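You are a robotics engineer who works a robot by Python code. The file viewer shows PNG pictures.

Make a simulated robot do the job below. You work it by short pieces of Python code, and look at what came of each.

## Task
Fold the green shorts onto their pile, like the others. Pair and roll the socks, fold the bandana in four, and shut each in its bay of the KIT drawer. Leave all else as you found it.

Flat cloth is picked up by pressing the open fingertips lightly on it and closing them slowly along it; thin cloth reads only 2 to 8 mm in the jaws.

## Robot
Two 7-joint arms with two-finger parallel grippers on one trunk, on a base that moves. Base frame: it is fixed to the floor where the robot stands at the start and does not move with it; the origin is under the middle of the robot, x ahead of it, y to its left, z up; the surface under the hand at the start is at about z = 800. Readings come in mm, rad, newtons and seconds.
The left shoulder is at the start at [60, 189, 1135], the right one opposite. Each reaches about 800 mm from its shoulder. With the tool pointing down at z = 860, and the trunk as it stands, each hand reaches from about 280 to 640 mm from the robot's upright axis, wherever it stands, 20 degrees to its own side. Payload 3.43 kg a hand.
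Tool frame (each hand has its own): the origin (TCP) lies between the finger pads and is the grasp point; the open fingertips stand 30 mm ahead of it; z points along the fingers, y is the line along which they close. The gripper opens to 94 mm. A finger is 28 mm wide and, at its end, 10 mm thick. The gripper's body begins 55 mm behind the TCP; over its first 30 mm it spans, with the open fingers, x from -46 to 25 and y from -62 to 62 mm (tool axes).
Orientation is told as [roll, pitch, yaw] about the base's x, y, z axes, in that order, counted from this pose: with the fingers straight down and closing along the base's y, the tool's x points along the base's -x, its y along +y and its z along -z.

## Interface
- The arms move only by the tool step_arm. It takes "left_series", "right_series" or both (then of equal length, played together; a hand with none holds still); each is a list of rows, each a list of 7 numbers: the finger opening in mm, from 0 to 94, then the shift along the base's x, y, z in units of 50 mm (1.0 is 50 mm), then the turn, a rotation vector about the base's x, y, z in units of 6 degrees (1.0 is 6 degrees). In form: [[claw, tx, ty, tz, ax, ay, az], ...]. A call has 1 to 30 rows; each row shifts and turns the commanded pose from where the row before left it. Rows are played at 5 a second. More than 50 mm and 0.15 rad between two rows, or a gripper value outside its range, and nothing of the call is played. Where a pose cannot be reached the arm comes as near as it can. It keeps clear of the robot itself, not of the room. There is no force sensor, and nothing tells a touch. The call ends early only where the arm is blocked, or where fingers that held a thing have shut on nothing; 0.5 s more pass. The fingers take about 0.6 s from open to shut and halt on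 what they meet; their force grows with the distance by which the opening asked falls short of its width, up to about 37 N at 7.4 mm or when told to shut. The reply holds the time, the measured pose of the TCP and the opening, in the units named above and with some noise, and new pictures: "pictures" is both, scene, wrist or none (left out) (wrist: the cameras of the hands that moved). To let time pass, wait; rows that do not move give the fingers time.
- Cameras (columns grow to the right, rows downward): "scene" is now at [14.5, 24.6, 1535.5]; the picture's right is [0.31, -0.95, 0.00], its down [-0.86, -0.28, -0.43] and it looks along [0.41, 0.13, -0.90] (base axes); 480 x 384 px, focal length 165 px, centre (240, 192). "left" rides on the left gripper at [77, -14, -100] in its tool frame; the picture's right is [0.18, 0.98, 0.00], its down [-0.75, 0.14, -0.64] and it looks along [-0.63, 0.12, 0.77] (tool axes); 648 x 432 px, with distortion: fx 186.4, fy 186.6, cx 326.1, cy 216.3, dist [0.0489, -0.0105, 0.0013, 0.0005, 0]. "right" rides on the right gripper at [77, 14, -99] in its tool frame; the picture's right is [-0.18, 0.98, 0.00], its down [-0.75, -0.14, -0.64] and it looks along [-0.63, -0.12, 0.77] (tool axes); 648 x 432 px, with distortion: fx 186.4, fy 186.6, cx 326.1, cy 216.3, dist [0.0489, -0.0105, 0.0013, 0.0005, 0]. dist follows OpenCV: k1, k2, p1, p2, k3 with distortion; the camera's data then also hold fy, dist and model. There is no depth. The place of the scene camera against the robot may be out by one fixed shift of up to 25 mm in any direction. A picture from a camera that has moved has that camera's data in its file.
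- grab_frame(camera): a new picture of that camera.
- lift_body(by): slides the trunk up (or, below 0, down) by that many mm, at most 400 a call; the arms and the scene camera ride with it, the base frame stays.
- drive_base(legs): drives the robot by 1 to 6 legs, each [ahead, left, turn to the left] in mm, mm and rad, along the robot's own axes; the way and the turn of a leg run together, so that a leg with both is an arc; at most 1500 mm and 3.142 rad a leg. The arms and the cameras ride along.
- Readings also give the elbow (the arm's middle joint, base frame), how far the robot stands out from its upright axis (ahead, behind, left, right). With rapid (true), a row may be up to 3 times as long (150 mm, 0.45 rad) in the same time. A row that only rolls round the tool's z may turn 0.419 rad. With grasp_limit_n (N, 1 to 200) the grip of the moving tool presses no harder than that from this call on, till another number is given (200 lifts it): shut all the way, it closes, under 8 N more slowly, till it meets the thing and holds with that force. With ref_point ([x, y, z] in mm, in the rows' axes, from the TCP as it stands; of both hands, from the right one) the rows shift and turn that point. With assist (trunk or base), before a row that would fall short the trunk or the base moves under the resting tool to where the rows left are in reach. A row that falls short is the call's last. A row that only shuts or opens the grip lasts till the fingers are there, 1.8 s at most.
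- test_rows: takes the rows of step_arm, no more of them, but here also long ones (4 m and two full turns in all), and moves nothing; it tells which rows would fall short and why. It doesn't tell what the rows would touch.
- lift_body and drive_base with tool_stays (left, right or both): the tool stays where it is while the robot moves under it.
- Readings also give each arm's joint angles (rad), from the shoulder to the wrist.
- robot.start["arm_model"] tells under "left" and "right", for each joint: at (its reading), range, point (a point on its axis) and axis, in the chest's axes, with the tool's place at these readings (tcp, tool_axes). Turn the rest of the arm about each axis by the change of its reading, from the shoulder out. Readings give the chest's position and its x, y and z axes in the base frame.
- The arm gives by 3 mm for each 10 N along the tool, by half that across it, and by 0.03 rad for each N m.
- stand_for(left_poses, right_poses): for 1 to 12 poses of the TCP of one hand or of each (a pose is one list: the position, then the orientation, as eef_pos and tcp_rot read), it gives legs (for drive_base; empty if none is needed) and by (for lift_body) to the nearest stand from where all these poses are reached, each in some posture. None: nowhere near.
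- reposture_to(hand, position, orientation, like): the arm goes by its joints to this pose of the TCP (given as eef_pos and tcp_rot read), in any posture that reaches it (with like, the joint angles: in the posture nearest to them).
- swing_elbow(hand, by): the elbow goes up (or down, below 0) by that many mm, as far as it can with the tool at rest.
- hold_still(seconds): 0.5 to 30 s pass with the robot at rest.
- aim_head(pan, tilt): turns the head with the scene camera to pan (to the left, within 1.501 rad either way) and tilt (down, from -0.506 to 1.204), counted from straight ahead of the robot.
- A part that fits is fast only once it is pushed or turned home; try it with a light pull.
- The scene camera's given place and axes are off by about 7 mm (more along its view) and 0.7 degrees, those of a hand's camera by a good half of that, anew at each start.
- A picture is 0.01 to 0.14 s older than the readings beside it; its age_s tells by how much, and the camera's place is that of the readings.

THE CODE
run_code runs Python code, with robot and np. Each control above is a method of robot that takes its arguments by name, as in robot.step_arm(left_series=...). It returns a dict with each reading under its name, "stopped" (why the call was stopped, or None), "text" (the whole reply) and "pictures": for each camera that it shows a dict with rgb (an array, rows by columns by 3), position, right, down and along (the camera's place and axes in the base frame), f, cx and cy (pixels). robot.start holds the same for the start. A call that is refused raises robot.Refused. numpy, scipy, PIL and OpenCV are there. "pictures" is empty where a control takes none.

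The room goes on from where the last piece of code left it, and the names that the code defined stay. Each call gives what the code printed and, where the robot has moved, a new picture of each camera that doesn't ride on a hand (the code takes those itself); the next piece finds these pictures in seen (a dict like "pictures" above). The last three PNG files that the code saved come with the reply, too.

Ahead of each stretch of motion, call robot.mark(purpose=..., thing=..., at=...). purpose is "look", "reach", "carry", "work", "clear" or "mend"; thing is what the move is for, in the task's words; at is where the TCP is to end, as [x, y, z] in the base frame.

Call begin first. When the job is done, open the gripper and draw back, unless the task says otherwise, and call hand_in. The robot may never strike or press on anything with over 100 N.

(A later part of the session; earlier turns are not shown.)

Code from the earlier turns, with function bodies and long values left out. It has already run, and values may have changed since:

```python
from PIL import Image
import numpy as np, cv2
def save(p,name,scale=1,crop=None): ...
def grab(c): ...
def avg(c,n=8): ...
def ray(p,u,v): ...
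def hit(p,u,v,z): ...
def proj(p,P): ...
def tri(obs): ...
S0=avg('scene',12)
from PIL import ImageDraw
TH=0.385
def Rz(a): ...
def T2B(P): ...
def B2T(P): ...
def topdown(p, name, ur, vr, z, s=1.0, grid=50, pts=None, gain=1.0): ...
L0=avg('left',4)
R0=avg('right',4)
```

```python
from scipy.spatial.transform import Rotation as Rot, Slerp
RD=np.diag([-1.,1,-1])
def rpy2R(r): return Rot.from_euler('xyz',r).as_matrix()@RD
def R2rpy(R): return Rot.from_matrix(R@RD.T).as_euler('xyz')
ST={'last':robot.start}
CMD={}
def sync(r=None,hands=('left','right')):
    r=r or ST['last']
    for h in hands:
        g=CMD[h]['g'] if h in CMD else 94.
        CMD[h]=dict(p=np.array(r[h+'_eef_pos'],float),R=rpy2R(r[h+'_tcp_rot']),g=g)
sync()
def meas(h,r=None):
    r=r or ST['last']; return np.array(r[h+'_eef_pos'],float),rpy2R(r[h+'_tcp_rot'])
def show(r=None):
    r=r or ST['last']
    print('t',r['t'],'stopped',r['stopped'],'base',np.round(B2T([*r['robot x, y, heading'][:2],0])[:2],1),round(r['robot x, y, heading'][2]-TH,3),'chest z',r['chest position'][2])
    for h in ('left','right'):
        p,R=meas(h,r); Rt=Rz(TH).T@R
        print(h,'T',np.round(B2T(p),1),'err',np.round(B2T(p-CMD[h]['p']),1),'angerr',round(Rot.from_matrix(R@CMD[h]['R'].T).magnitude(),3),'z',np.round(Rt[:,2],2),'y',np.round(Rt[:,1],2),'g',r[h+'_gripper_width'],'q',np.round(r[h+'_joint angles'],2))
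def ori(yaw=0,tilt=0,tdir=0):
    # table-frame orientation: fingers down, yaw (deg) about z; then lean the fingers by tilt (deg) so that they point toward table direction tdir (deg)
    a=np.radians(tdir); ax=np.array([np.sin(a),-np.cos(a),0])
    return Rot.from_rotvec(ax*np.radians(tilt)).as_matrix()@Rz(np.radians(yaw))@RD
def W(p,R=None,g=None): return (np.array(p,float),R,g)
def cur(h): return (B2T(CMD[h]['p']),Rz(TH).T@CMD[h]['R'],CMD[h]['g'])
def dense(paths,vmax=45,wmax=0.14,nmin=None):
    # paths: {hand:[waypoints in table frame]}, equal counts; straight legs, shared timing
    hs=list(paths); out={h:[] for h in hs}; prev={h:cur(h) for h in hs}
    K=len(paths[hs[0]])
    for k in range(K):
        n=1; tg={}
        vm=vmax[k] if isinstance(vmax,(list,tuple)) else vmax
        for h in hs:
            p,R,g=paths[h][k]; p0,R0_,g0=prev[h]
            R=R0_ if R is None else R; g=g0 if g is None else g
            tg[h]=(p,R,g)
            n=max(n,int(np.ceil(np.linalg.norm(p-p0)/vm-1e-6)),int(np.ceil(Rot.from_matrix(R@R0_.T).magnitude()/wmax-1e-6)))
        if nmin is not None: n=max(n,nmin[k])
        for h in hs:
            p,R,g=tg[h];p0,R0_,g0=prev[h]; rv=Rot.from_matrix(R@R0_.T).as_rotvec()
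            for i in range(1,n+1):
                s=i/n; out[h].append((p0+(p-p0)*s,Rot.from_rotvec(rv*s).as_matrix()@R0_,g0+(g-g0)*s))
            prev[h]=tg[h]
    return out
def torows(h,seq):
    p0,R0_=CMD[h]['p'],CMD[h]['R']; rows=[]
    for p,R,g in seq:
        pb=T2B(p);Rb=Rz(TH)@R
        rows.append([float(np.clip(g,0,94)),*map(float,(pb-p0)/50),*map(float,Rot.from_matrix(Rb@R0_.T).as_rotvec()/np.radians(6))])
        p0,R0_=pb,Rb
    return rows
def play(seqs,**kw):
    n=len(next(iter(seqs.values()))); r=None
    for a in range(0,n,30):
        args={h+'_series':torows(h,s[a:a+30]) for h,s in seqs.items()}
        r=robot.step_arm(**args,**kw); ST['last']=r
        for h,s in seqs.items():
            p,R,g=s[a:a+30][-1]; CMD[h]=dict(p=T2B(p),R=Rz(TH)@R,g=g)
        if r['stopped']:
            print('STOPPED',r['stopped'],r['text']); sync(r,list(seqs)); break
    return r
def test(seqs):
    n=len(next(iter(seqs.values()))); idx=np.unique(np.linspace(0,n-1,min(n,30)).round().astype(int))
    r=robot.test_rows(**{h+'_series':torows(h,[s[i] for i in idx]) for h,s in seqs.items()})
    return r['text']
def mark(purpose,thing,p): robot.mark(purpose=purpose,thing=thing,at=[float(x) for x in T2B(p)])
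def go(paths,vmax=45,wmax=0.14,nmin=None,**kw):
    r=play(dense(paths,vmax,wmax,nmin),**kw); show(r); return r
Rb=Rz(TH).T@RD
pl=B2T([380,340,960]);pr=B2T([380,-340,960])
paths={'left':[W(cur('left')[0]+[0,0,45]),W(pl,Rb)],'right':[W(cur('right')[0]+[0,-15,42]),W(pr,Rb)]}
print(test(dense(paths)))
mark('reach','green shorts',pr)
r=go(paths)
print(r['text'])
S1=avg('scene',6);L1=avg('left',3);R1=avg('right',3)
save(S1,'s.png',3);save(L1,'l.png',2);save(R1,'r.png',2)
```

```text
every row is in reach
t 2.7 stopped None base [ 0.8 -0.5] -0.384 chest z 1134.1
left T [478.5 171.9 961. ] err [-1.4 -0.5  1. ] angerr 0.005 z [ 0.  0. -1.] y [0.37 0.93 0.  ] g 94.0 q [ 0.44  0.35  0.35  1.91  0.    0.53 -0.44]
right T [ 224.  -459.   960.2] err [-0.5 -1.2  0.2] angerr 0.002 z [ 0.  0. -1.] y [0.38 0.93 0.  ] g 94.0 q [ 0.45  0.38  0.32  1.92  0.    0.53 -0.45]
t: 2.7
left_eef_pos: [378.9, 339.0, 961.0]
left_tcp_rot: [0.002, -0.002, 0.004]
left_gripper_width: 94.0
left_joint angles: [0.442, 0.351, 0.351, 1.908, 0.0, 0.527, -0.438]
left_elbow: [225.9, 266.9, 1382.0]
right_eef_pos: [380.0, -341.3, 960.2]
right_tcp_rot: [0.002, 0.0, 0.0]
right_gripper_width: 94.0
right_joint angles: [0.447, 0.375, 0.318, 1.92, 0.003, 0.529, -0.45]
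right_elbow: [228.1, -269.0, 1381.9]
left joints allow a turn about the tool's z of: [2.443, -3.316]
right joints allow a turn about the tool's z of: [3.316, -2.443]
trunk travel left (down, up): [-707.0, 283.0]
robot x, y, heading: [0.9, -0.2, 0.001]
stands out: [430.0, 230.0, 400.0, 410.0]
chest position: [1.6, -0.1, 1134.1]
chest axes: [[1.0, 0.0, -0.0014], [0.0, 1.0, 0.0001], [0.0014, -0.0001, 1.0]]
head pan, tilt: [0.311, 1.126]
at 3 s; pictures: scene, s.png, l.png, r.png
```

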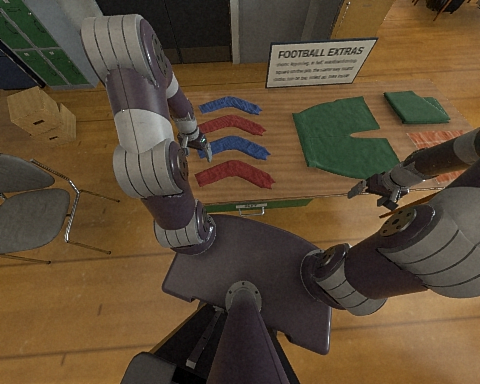

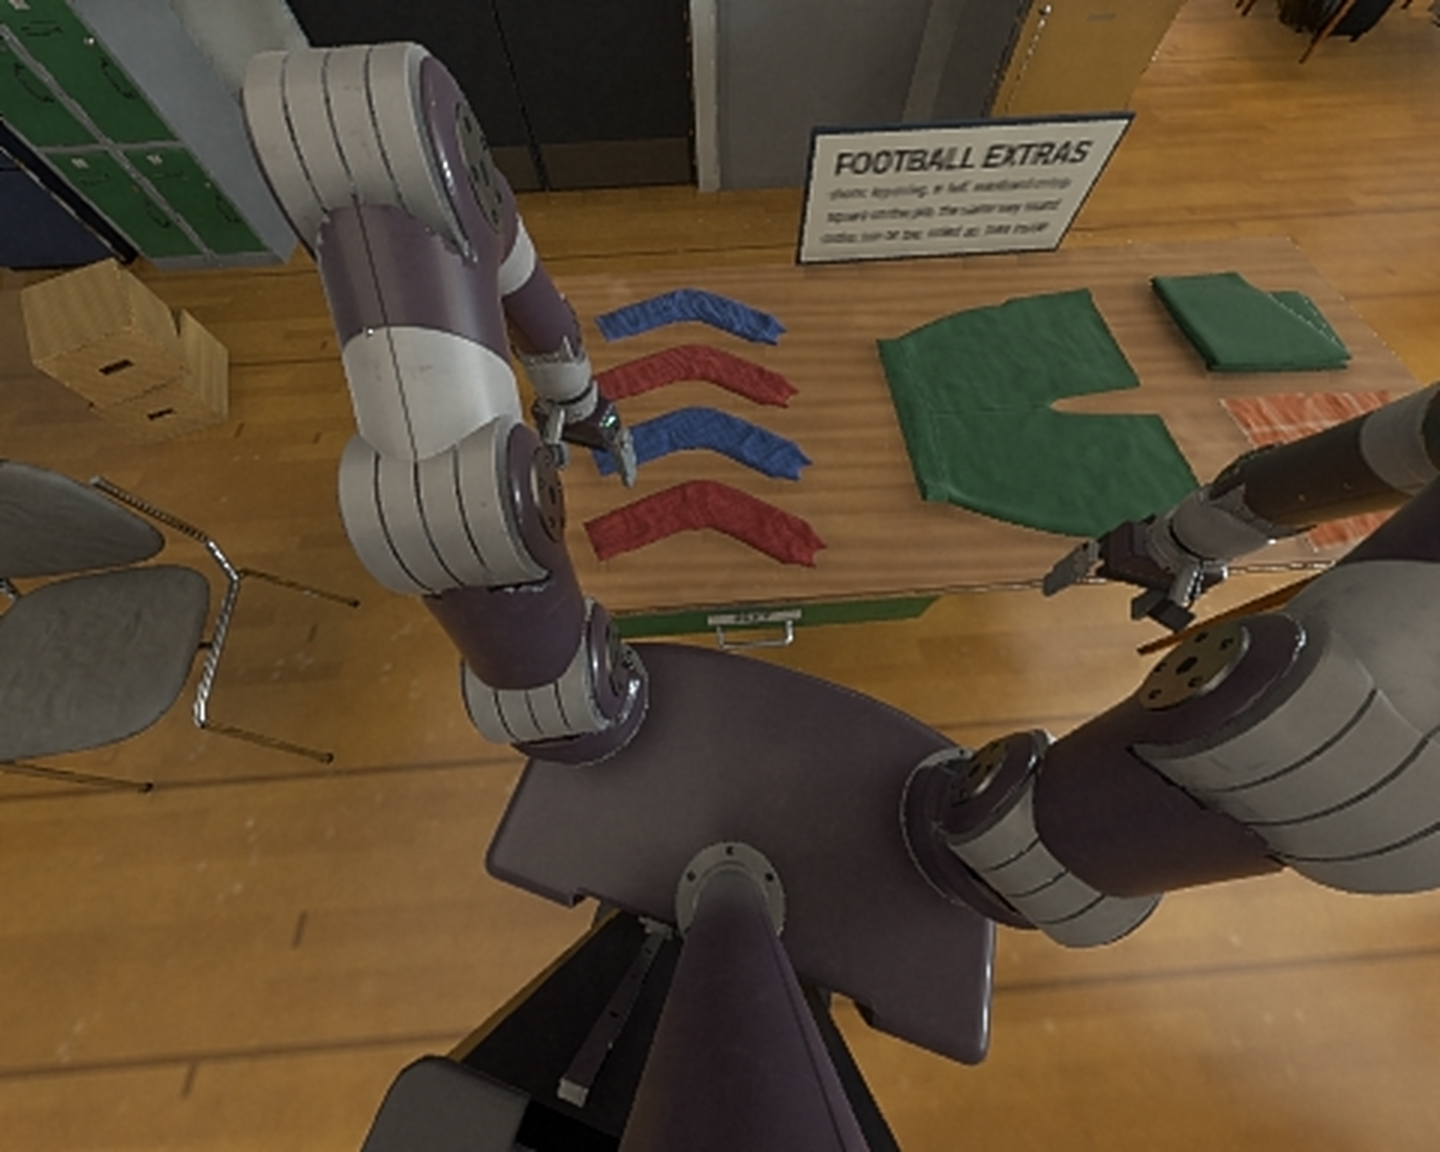

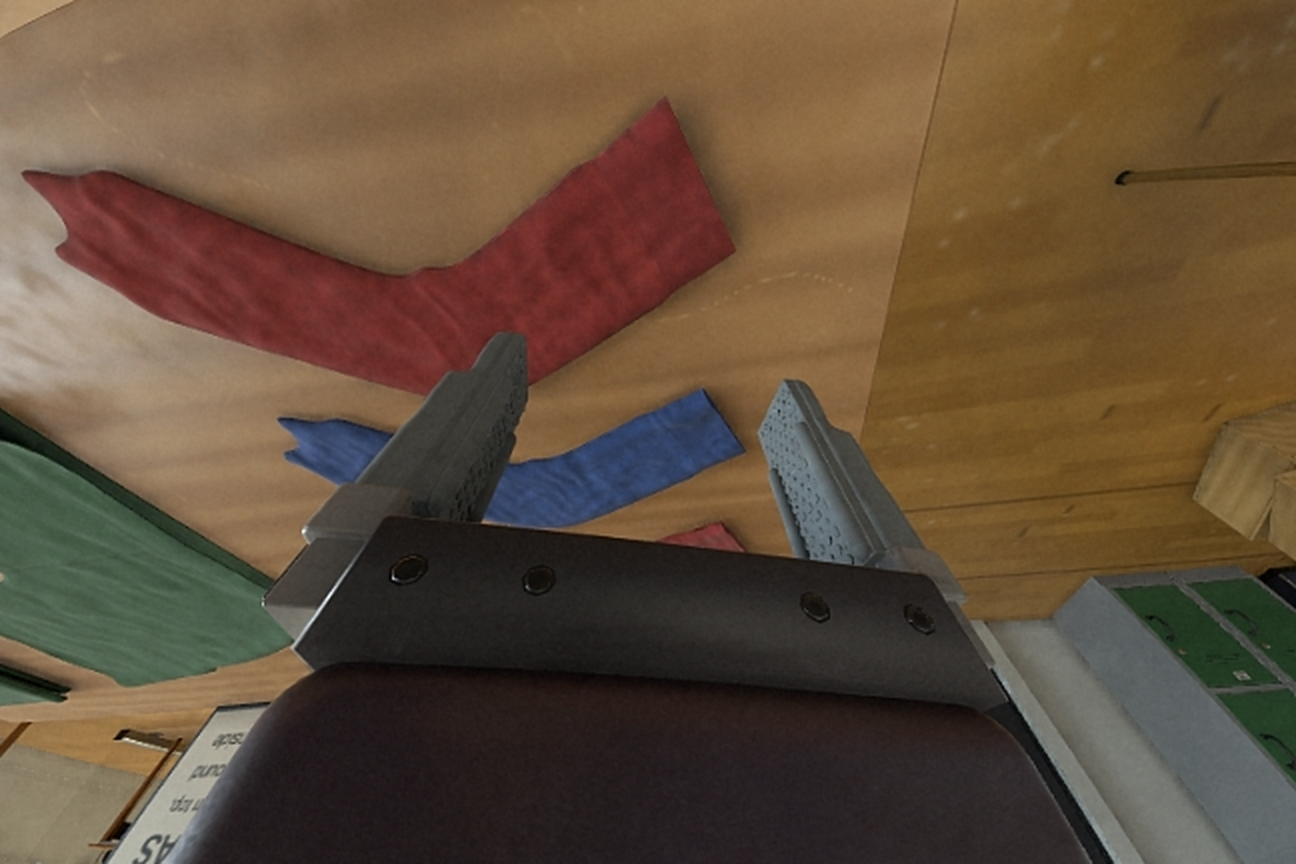

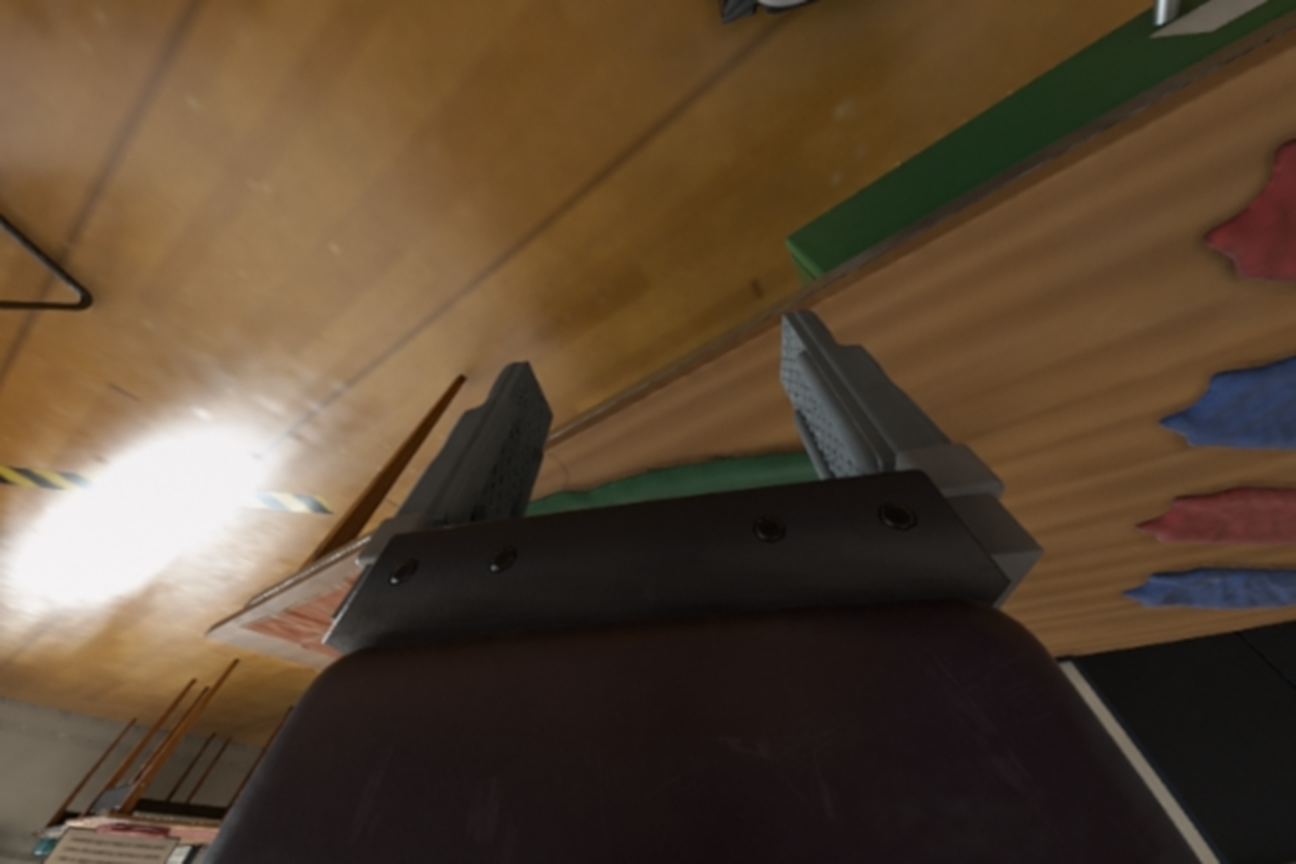

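```python
for a,b in [((925,284),(735,249)),((144,535),(278,420)),((167,574),(284,456))]:
    X,e=tri([(L0,a[0]/2,a[1]/2),(L1,b[0]/2,b[1]/2)]);print(B2T(X).round(1),e)
X,e=tri([(R0,712/2,418/2),(R1,1205/2,238/2)]);print(B2T(X).round(1),e)
X,e=tri([(R0,708/2,227/2),(R1,1162/2,24/2)]);print('handle foot',B2T(X).round(1),e)
X,e=tri([(R0,462/2,381/2),(R1,787/2,240/2)]);print('drawer corner',B2T(X).round(1),e)
X,e=tri([(R0,553/2,93/2),(R1,724/2,20/2)]);print('base wheel',X.round(1),e)
print('leg foot',B2T(hit(R1,463/2,377/2,0)),B2T(hit(R0,357/2,421/2,0)))
print('chair foot',B2T(hit(R1,90/2,300/2,0)),'tape',B2T(hit(R1,330/2,510/2,0)),B2T(hit(R1,1,475/2,0)))
topdown(S1,'s.png',(250,1250),(-1500,400),800,0.85,100,gain=1.3)
topdown(L1,'l.png',(250,1150),(-700,400),800,1.2,gain=1.3)
topdown(R1,'r.png',(200,1150),(-700,400),800,1.2,gain=1.3)
```

```text
[472.6 224.8 810.1] [array([-0.,  0.]), array([ 0., -0.])]
[ 531.6 -149.5  811.1] [array([0.1, 0. ]), array([-0.1, -0.1])]
[ 567.9 -179.5  809.5] [array([0.5, 0.1]), array([-0.3, -0.1])]
[ 389.8 -153.9  777.1] [array([ 4.9, 13.6]), array([ -4.7, -12.3])]
handle foot [ 306.2 -109.6  685.5] [array([-0.1, -0.3]), array([-0. ,  0.4])]
drawer corner [ 309.1 -354.5  647.4] [array([0.3, 0.5]), array([-0.1, -0.5])]
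base wheel [ 210.2 -176.9   53.8] [array([-0.2, -0.8]), array([0.1, 0.9])]
leg foot [  372.24320874 -1284.44966452     0.        ] [  372.03437857 -1285.06677284     0.        ]
chair foot [ -326.28647595 -1927.51894555     0.        ] tape [  516.35329132 -2296.29882158     0.        ] [ -274.60054415 -3103.1582913      0.        ]
at 3 s; pictures: s.png, l.png, r.png
```

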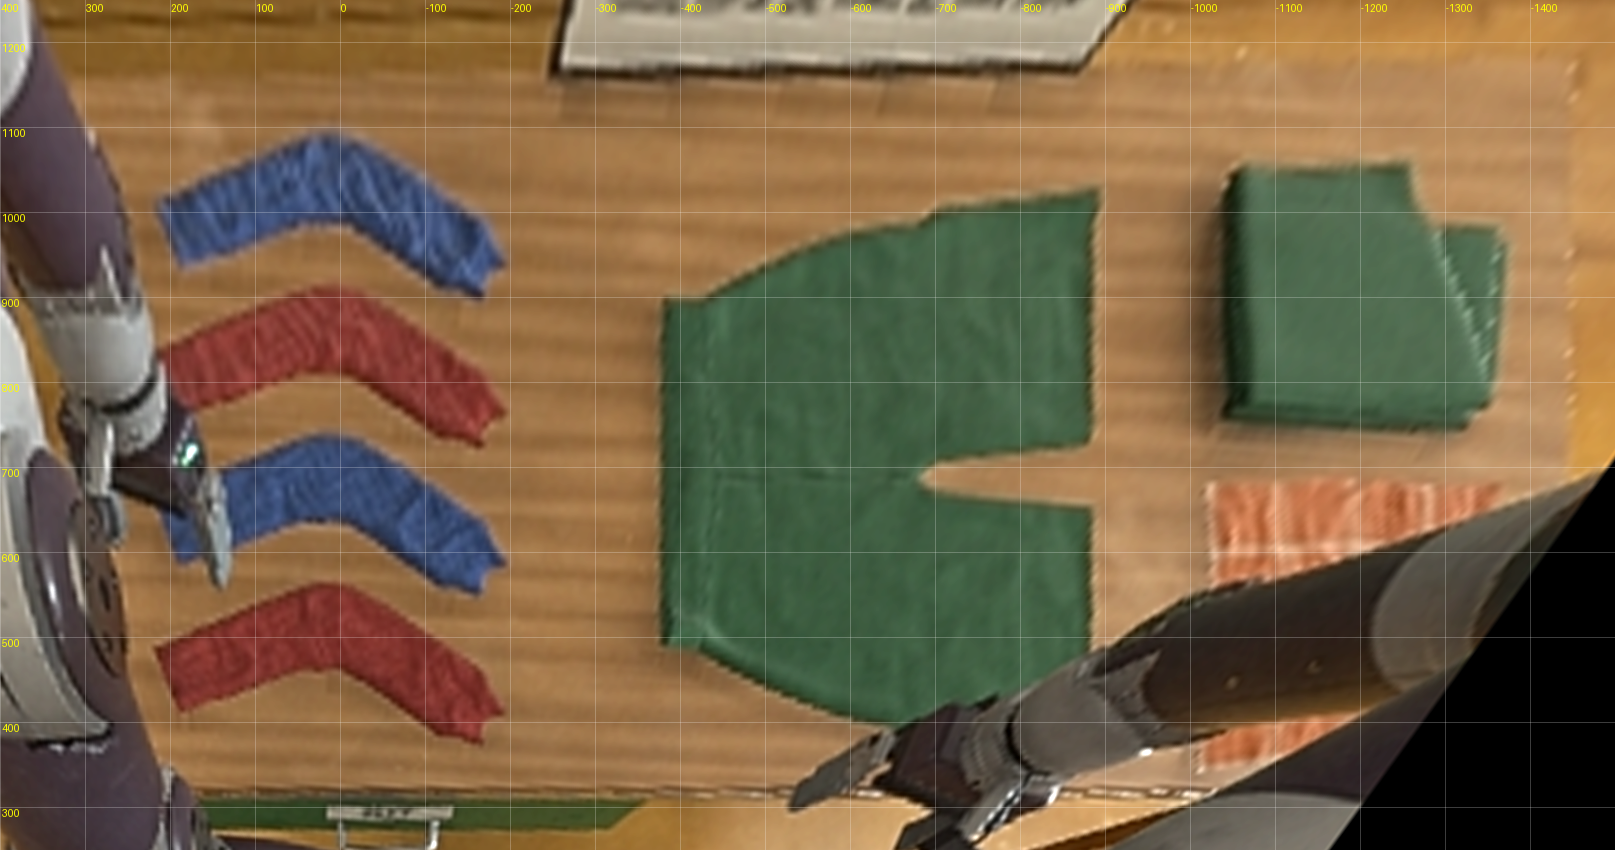

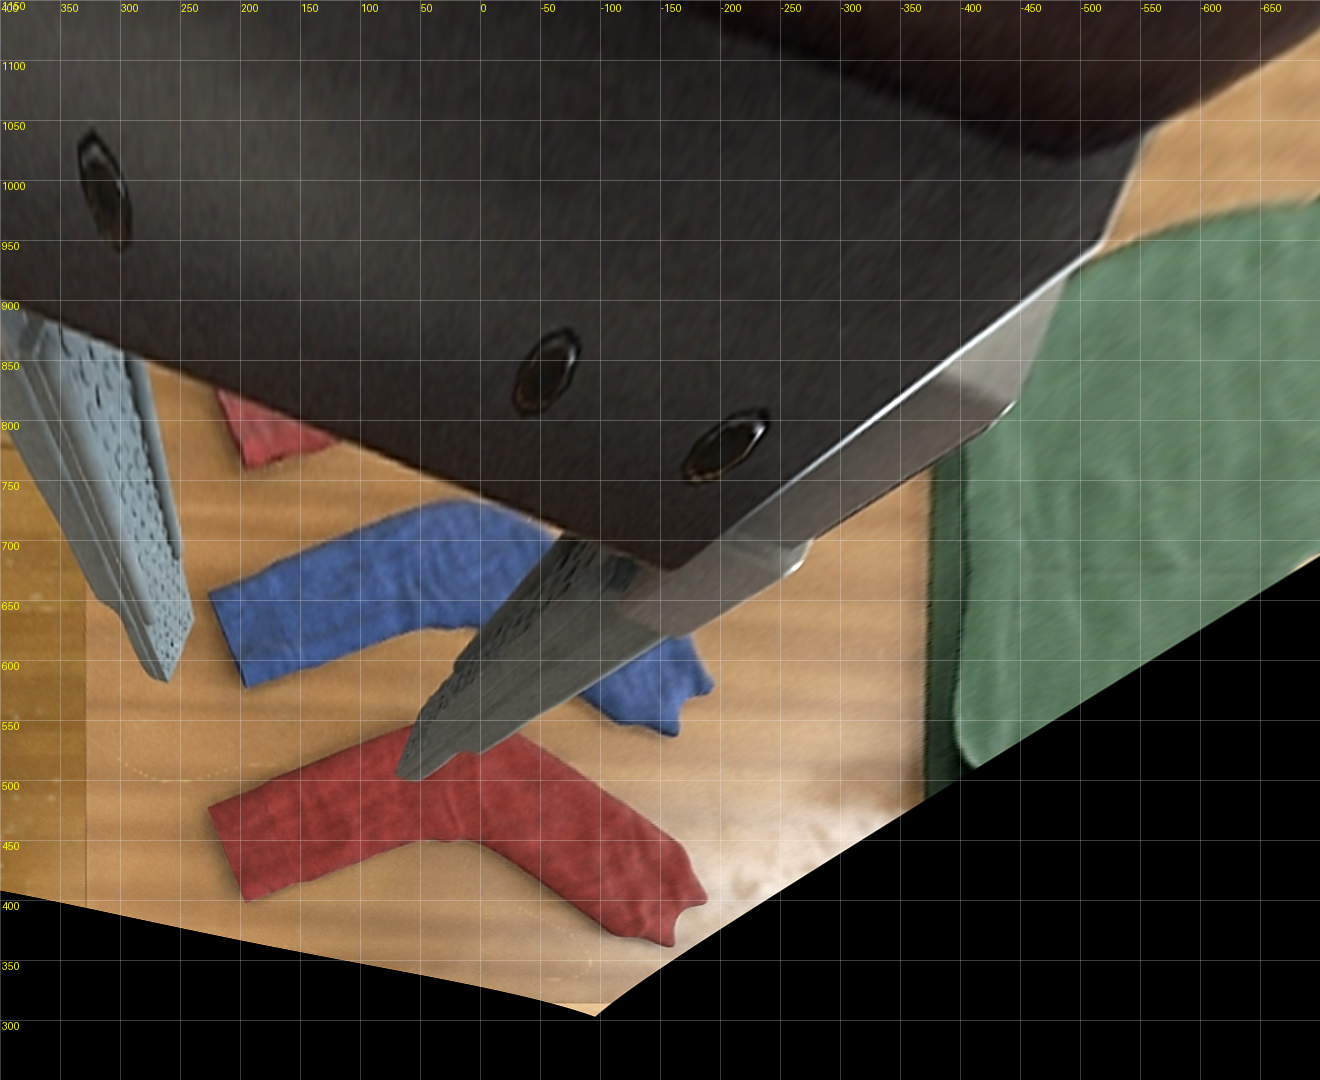

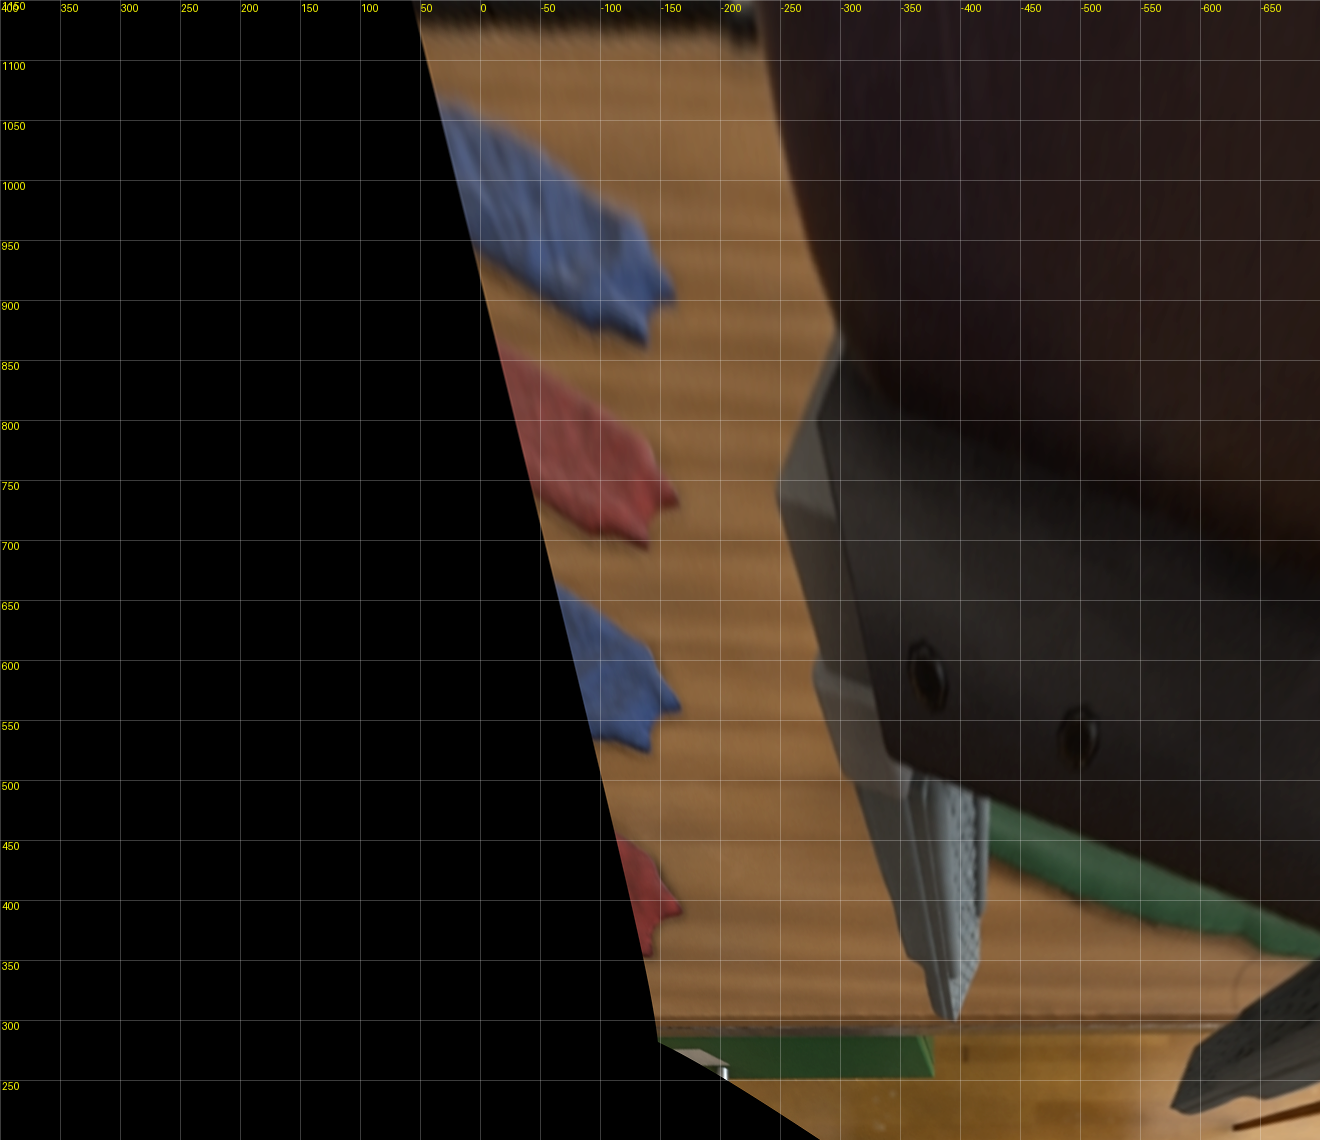

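```python
def base(r=None):
    r=r or ST['last']; x,y,h=r['robot x, y, heading']; t=B2T([x,y,0]); return t[0],t[1],h-TH
def leg(fr,to):
    du=np.array(to[:2])-np.array(fr[:2]); th=to[2]-fr[2]; d=Rz(-fr[2])[:2,:2]@du
    if abs(th)>1e-6:
        V=np.array([[np.sin(th),-(1-np.cos(th))],[1-np.cos(th),np.sin(th)]])/th; d=np.linalg.solve(V,d)
    return [float(d[0]),float(d[1]),float(th)]
def drive(*tos,**kw):
    fr=base();legs=[]
    for to in tos: legs.append(leg(fr,to));fr=to
    r=robot.drive_base(legs=legs,**kw);ST['last']=r;sync(r);show(r)
    if r['stopped']: print(r['text'])
    return r
def head(pan,tilt):
    r=robot.aim_head(pan=pan,tilt=tilt);ST['last']=r;return r
mark('reach','green shorts',[500,-980,960])
r=drive((120,-640,0))
mark('look','shorts pile and sign',[500,-980,960])
r=head(0.0,0.85)
S2=avg('scene',10);L2=avg('left',3);R2=avg('right',3)
save(S2,'s.png',3);save(L2,'l.png',2);save(R2,'r.png',2)
```

```text
t 6.6 stopped None base [ 119.8 -655.3] 0.004 chest z 1134.2
left T [ 497.3 -314.8  961.1] err [0. 0. 0.] angerr 0.0 z [ 0.  0. -1.] y [-0.01  1.    0.  ] g 94.0 q [ 0.44  0.35  0.35  1.91  0.    0.53 -0.44]
right T [ 502.6 -994.9  960.7] err [0. 0. 0.] angerr 0.0 z [ 0.  0. -1.] y [-0.01  1.    0.  ] g 94.0 q [ 0.45  0.38  0.32  1.92  0.    0.53 -0.45]
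at 8 s; pictures: scene, s.png, l.png, r.png
```

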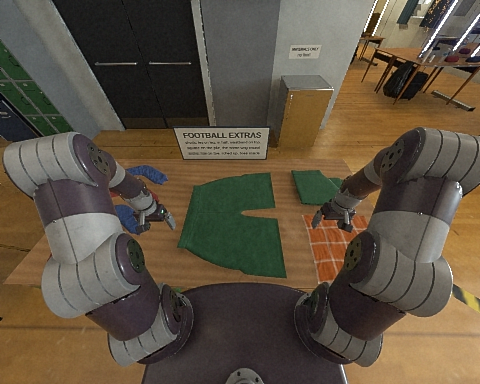

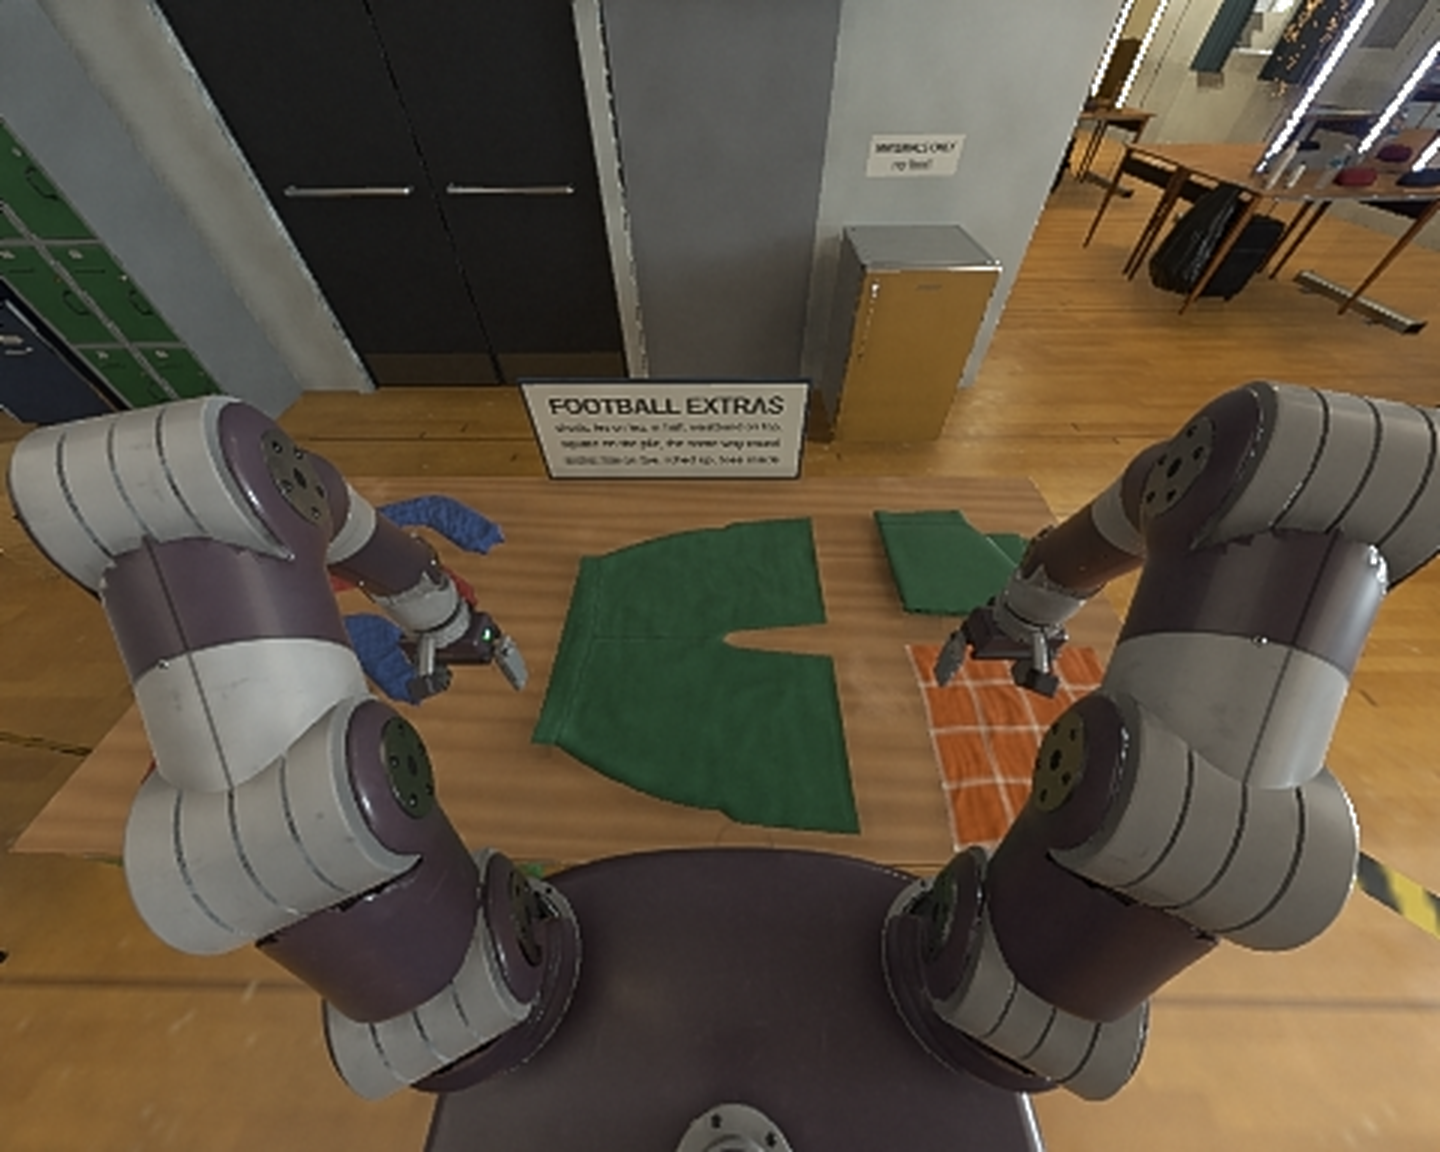

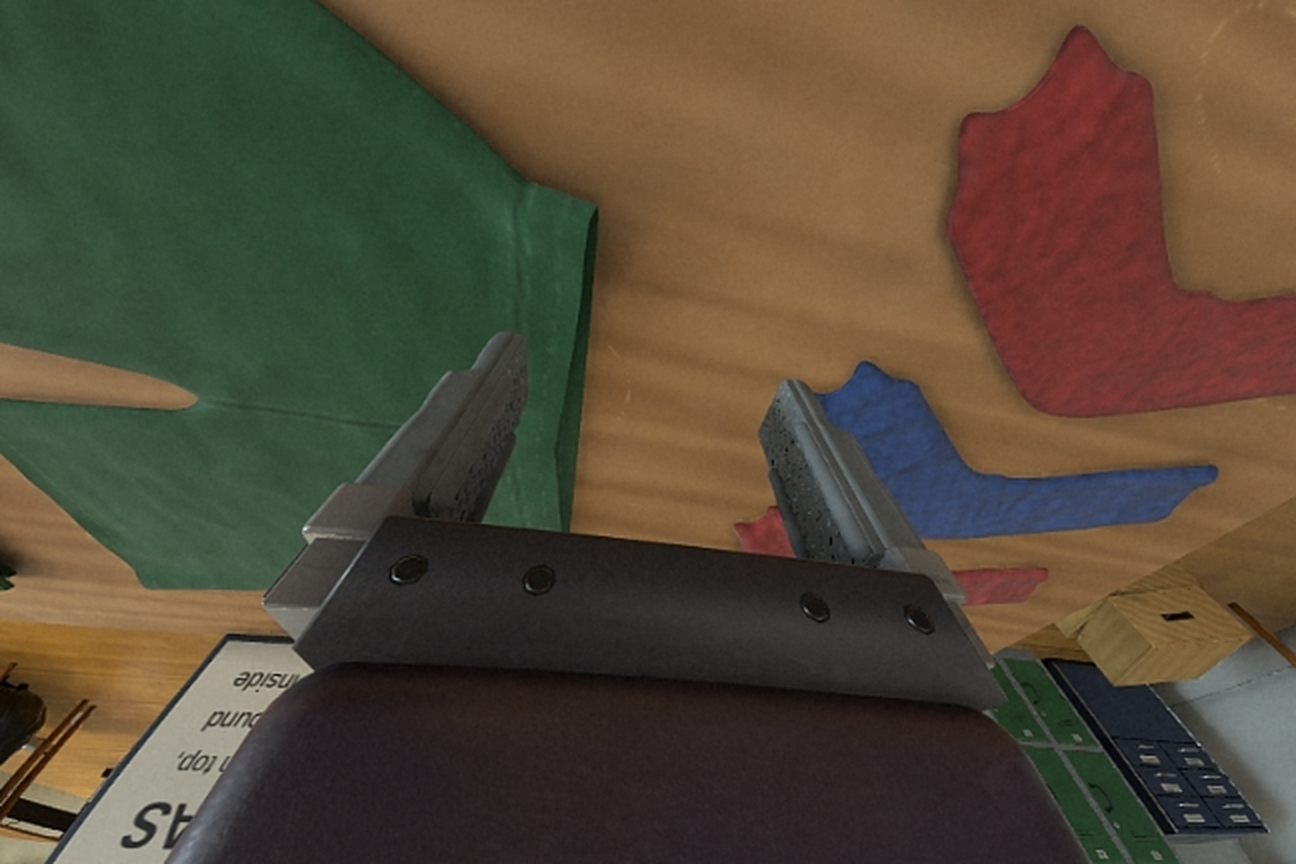

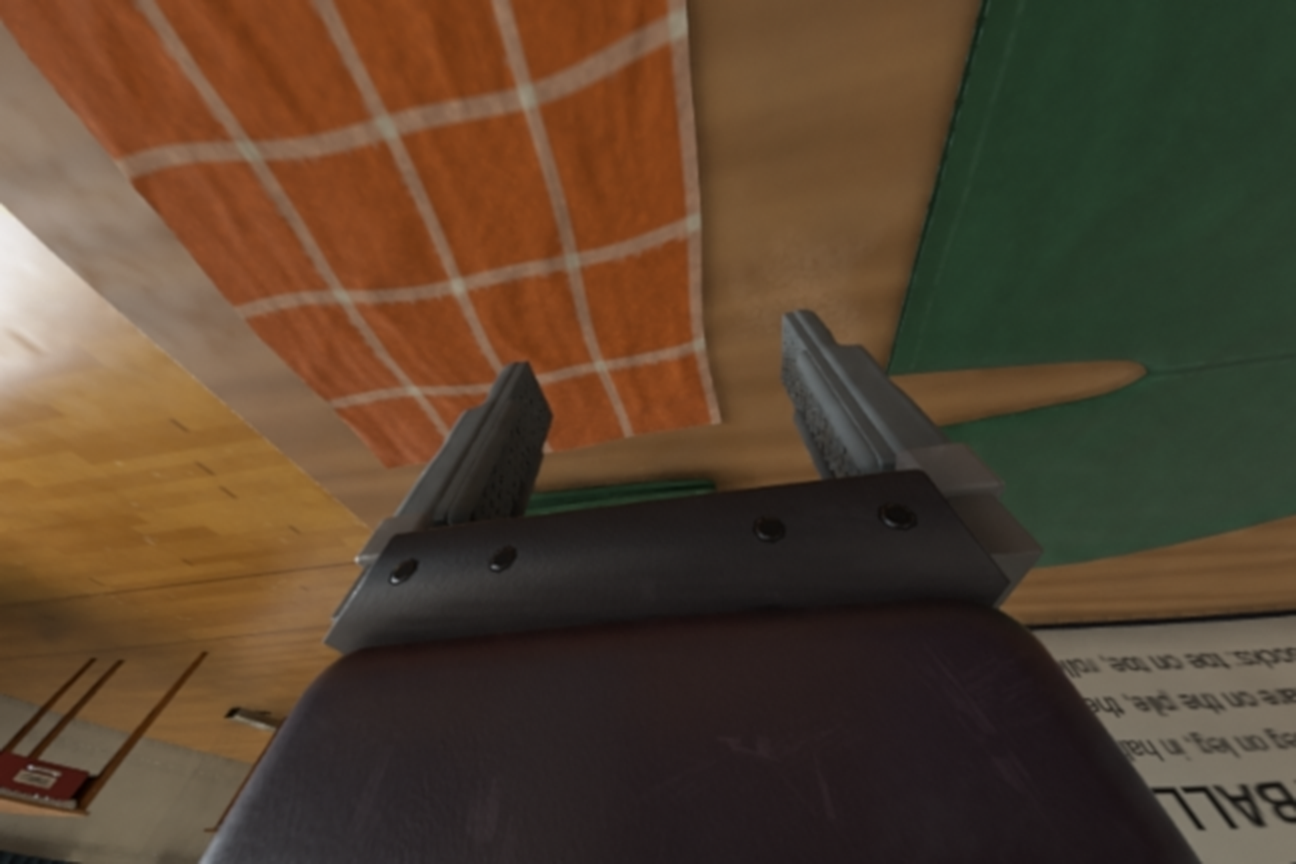

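```python
S2=avg('scene',24)
im=topdown(S2,None,(650,1200),(-1500,-950),825,1.4,50,gain=1.8); im1=topdown(avg('scene',1) if False else S1,None,(650,1200),(-1500,-950),825,1.4,50,gain=1.8)
o=Image.new('RGB',(im.width*2,im.height));o.paste(im,(0,0));o.paste(im1,(im.width,0));o.save('s.png')
topdown(S2,'s2.png',(250,1200),(-1450,-200),805,1.1,50,gain=1.5)
a=Image.fromarray(np.clip(S2['rgb']*2.0,0,255).astype(np.uint8)).crop((280,160,360,215)).resize((1280,880),Image.BICUBIC);a.save('s3.png')
```

```text
at 8 s; pictures: s.png, s2.png, s3.png
```

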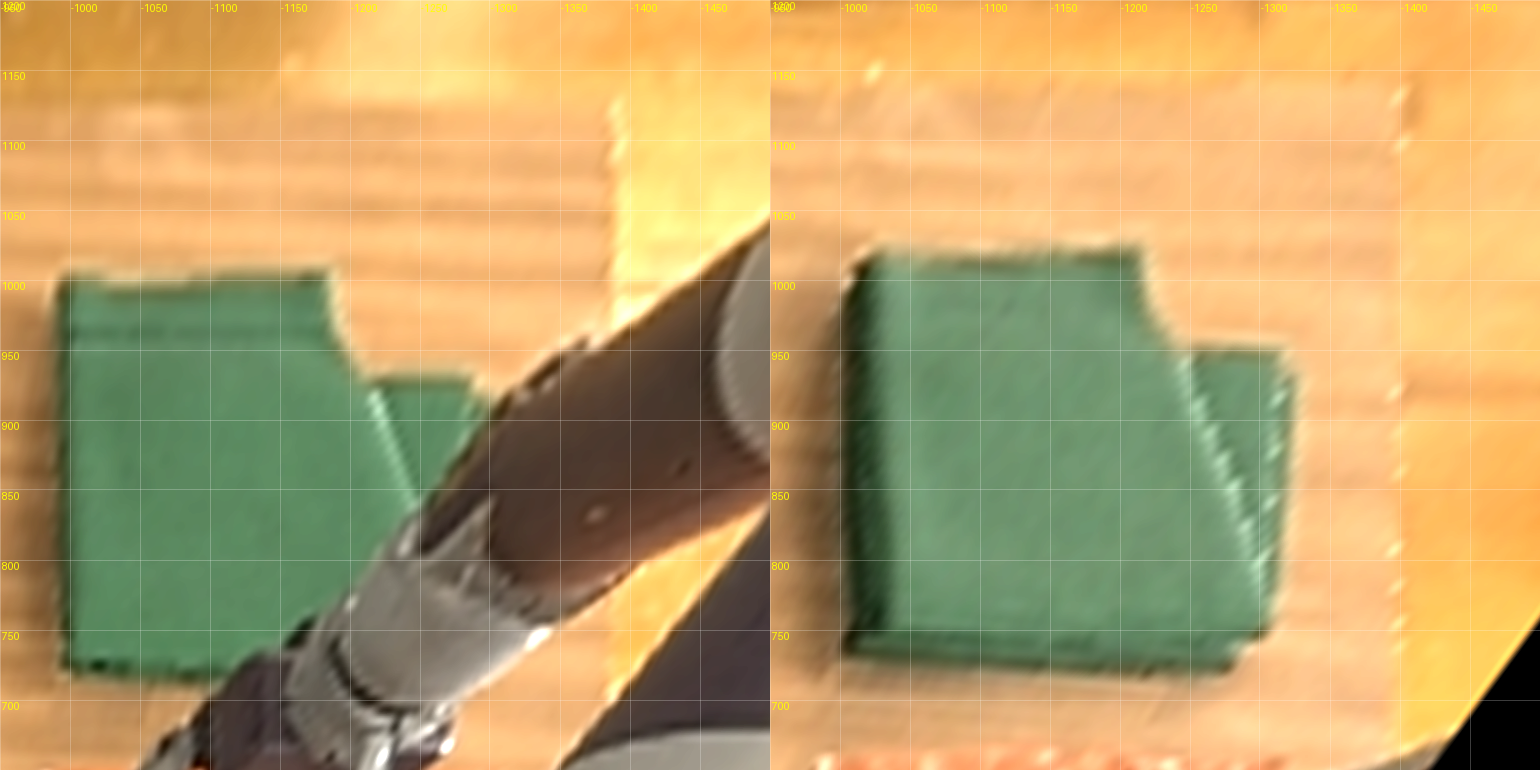

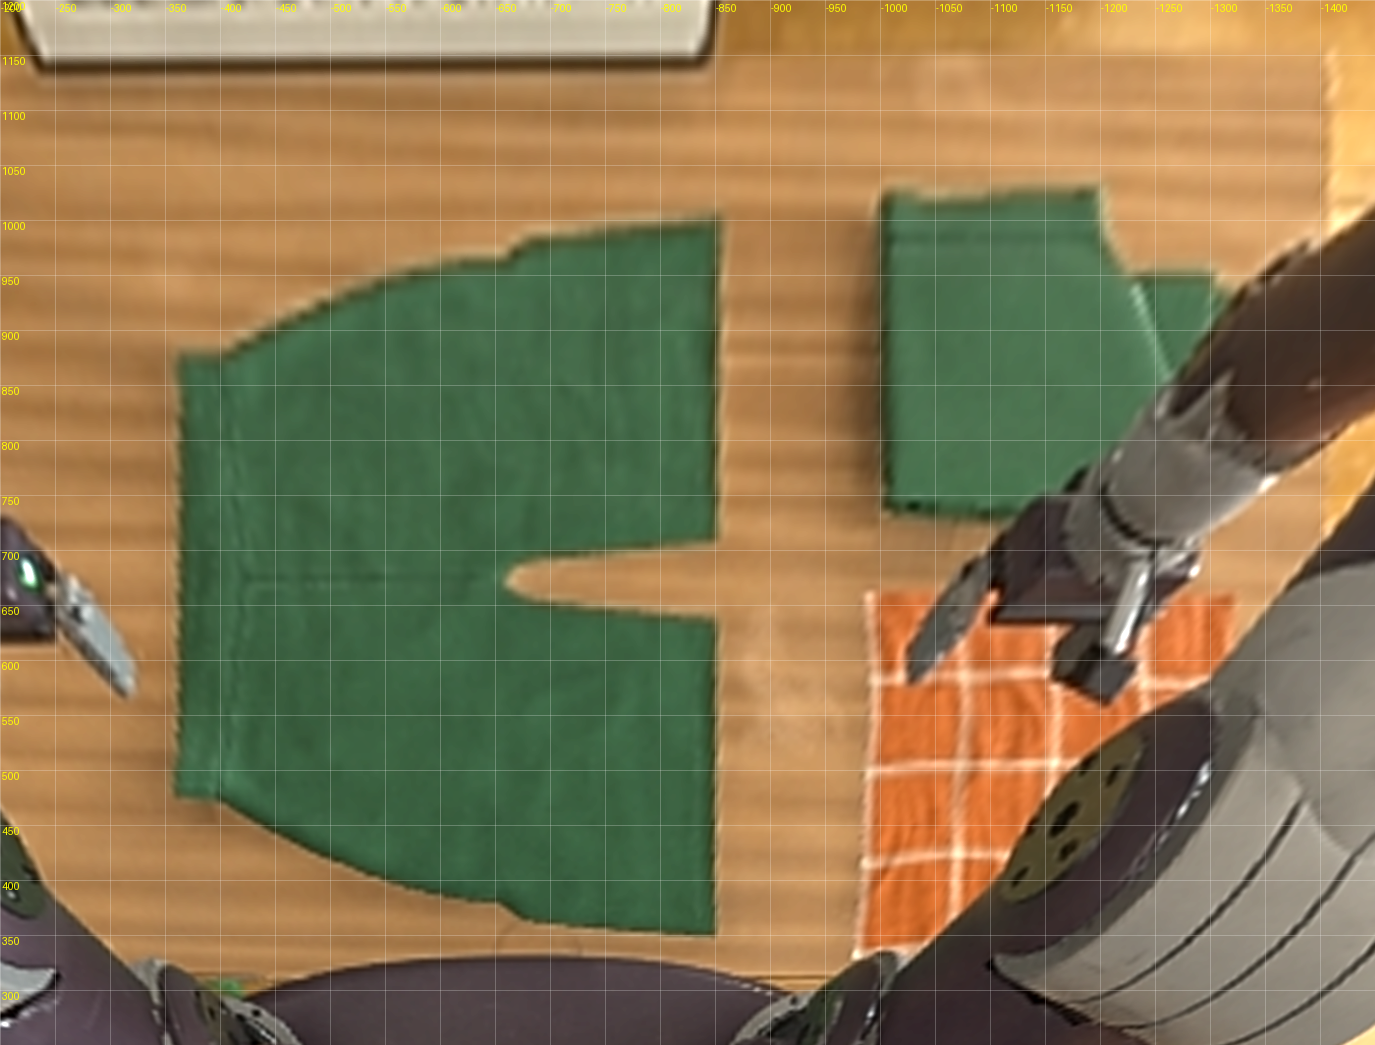

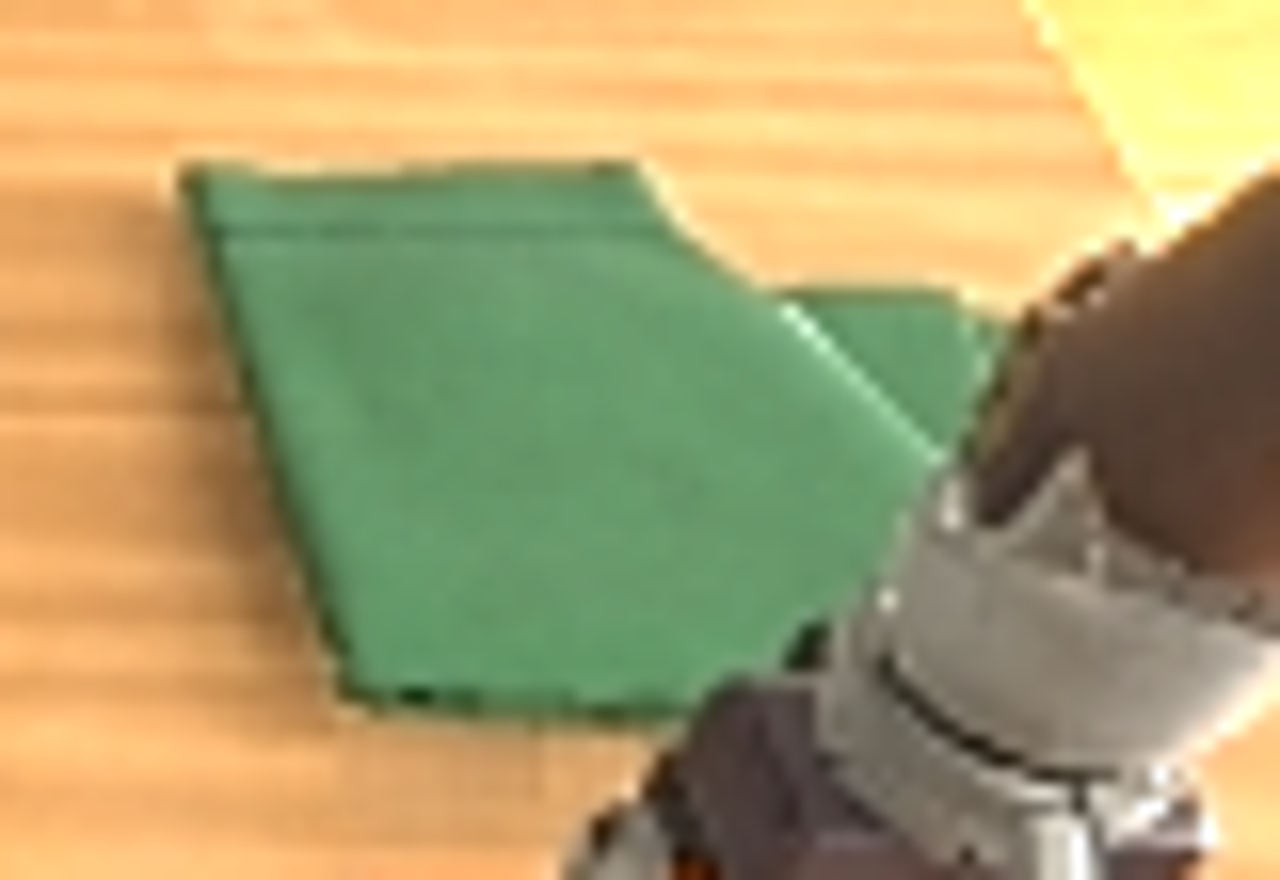

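```python
im=[topdown(L2,None,(300,1100),(-950,-150),808,1.0,50,gain=1.4),topdown(R2,None,(300,1100),(-1400,-600),808,1.0,50,gain=1.6)]
o=Image.new('RGB',(1600,800));o.paste(im[0],(0,0));o.paste(im[1],(800,0));o.save('s.png')
X,e=tri([(L2,198/2,401/2),(R2,1146/2,371/2)]);print('crotch',B2T(X).round(1),e)
X,e=tri([(L2,1080/2,26/2),(L1,23/2,172/2)]);print('red toe',B2T(X).round(1),e)
# arm model
AM=robot.start['arm_model']
def fk(h,q):
    m=AM[h];R=np.eye(3);t=np.zeros(3);pts=[]
    for i in range(7):
        p=np.array(m['point'][i]);a=np.array(m['axis'][i]);a/=np.linalg.norm(a)
        pts.append(R@p+t)
        Ri=Rot.from_rotvec(a*(q[i]-m['at'][i])).as_matrix()
        t=t+R@(p-Ri@p);R=R@Ri
    return R@np.array(m['tcp'])+t,R@np.array(m['tool_axes']).T,np.array(pts)
from scipy.optimize import least_squares
def ik(h,p,R,b,cz=1134.,q0=None,tries=1):
    # p,R in table frame, b=(u,v,heading)
    pc=Rz(-b[2])@(np.array(p,float)-[b[0],b[1],cz]);Rc=Rz(-b[2])@R
    rg=np.array(AM[h]['range']);best=None
    q0=np.array(ST['last'][h+'_joint angles'] if q0 is None else q0)
    for k in range(tries):
        qs=np.clip(q0 if k==0 else rg[:,0]+np.random.rand(7)*(rg[:,1]-rg[:,0]),rg[:,0]+.021,rg[:,1]-.021)
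        def f(q):
            P,Q,_=fk(h,q);return np.r_[P-pc,200*Rot.from_matrix(Q@Rc.T).as_rotvec(),0.3*(q-qs)]
        s=least_squares(f,qs,bounds=(rg[:,0]+.02,rg[:,1]-.02),max_nfev=80)
        e=np.linalg.norm(s.fun[:6])
        if best is None or e<best[0]: best=(e,s.x)
        if e<1: break
    return best
for h in ('left','right'):
    P,Q,_=fk(h,ST['last'][h+'_joint angles']);print(P,ST['last']['chest position'])
for x in (150,200,250,300,550,600,620,640,660):
    print(x,[ (round(e,1),q.round(2)) for e,q in [ik('left',[x,220,832],ori(-90),(0,0,0))]])
print(robot.grab_frame(camera='left').keys())
```

```text
crotch [ 651.7 -640.2  807.4] [array([ 1. , -5.9]), array([1.4, 5.9])]
red toe [ 360.1 -148.6  808.3] [array([-2. ,  2.8]), array([-2.2, -1.7])]
[ 375.69434296  338.09157458 -171.36414241] [360.4, -562.8, 1134.1]
[ 376.38878967 -341.7242343  -172.68380862] [360.4, -562.8, 1134.1]
150 [(np.float64(0.0), array([ 0.34,  0.21,  1.14,  2.29, -0.  , -0.49, -1.91]))]
200 [(np.float64(0.0), array([ 0.22,  0.29,  0.97,  2.24, -0.  , -0.36, -1.79]))]
250 [(np.float64(0.0), array([ 0.17,  0.37,  0.83,  2.16, -0.  , -0.21, -1.73]))]
300 [(np.float64(0.0), array([ 0.13,  0.31,  0.91,  1.92, -0.63, -0.  , -1.07]))]
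550 [(np.float64(0.0), array([ 0.07,  1.06,  0.19,  1.23,  0.  ,  0.66, -1.64]))]
600 [(np.float64(0.0), array([ 0.06,  1.28,  0.05,  0.95,  0.  ,  0.87, -1.63]))]
620 [(np.float64(2.2), array([ 0.06,  1.47, -0.21,  0.93,  0.  ,  0.94, -1.63]))]
640 [(np.float64(12.1), array([ 0.06,  1.51, -0.22,  0.86,  0.  ,  0.94, -1.63]))]
660 [(np.float64(22.4), array([ 0.05,  1.54, -0.22,  0.78,  0.  ,  0.94, -1.62]))]
dict_keys(['stopped', 'text', 'taken', 'pictures'])
at 8 s; pictures: s.png
```

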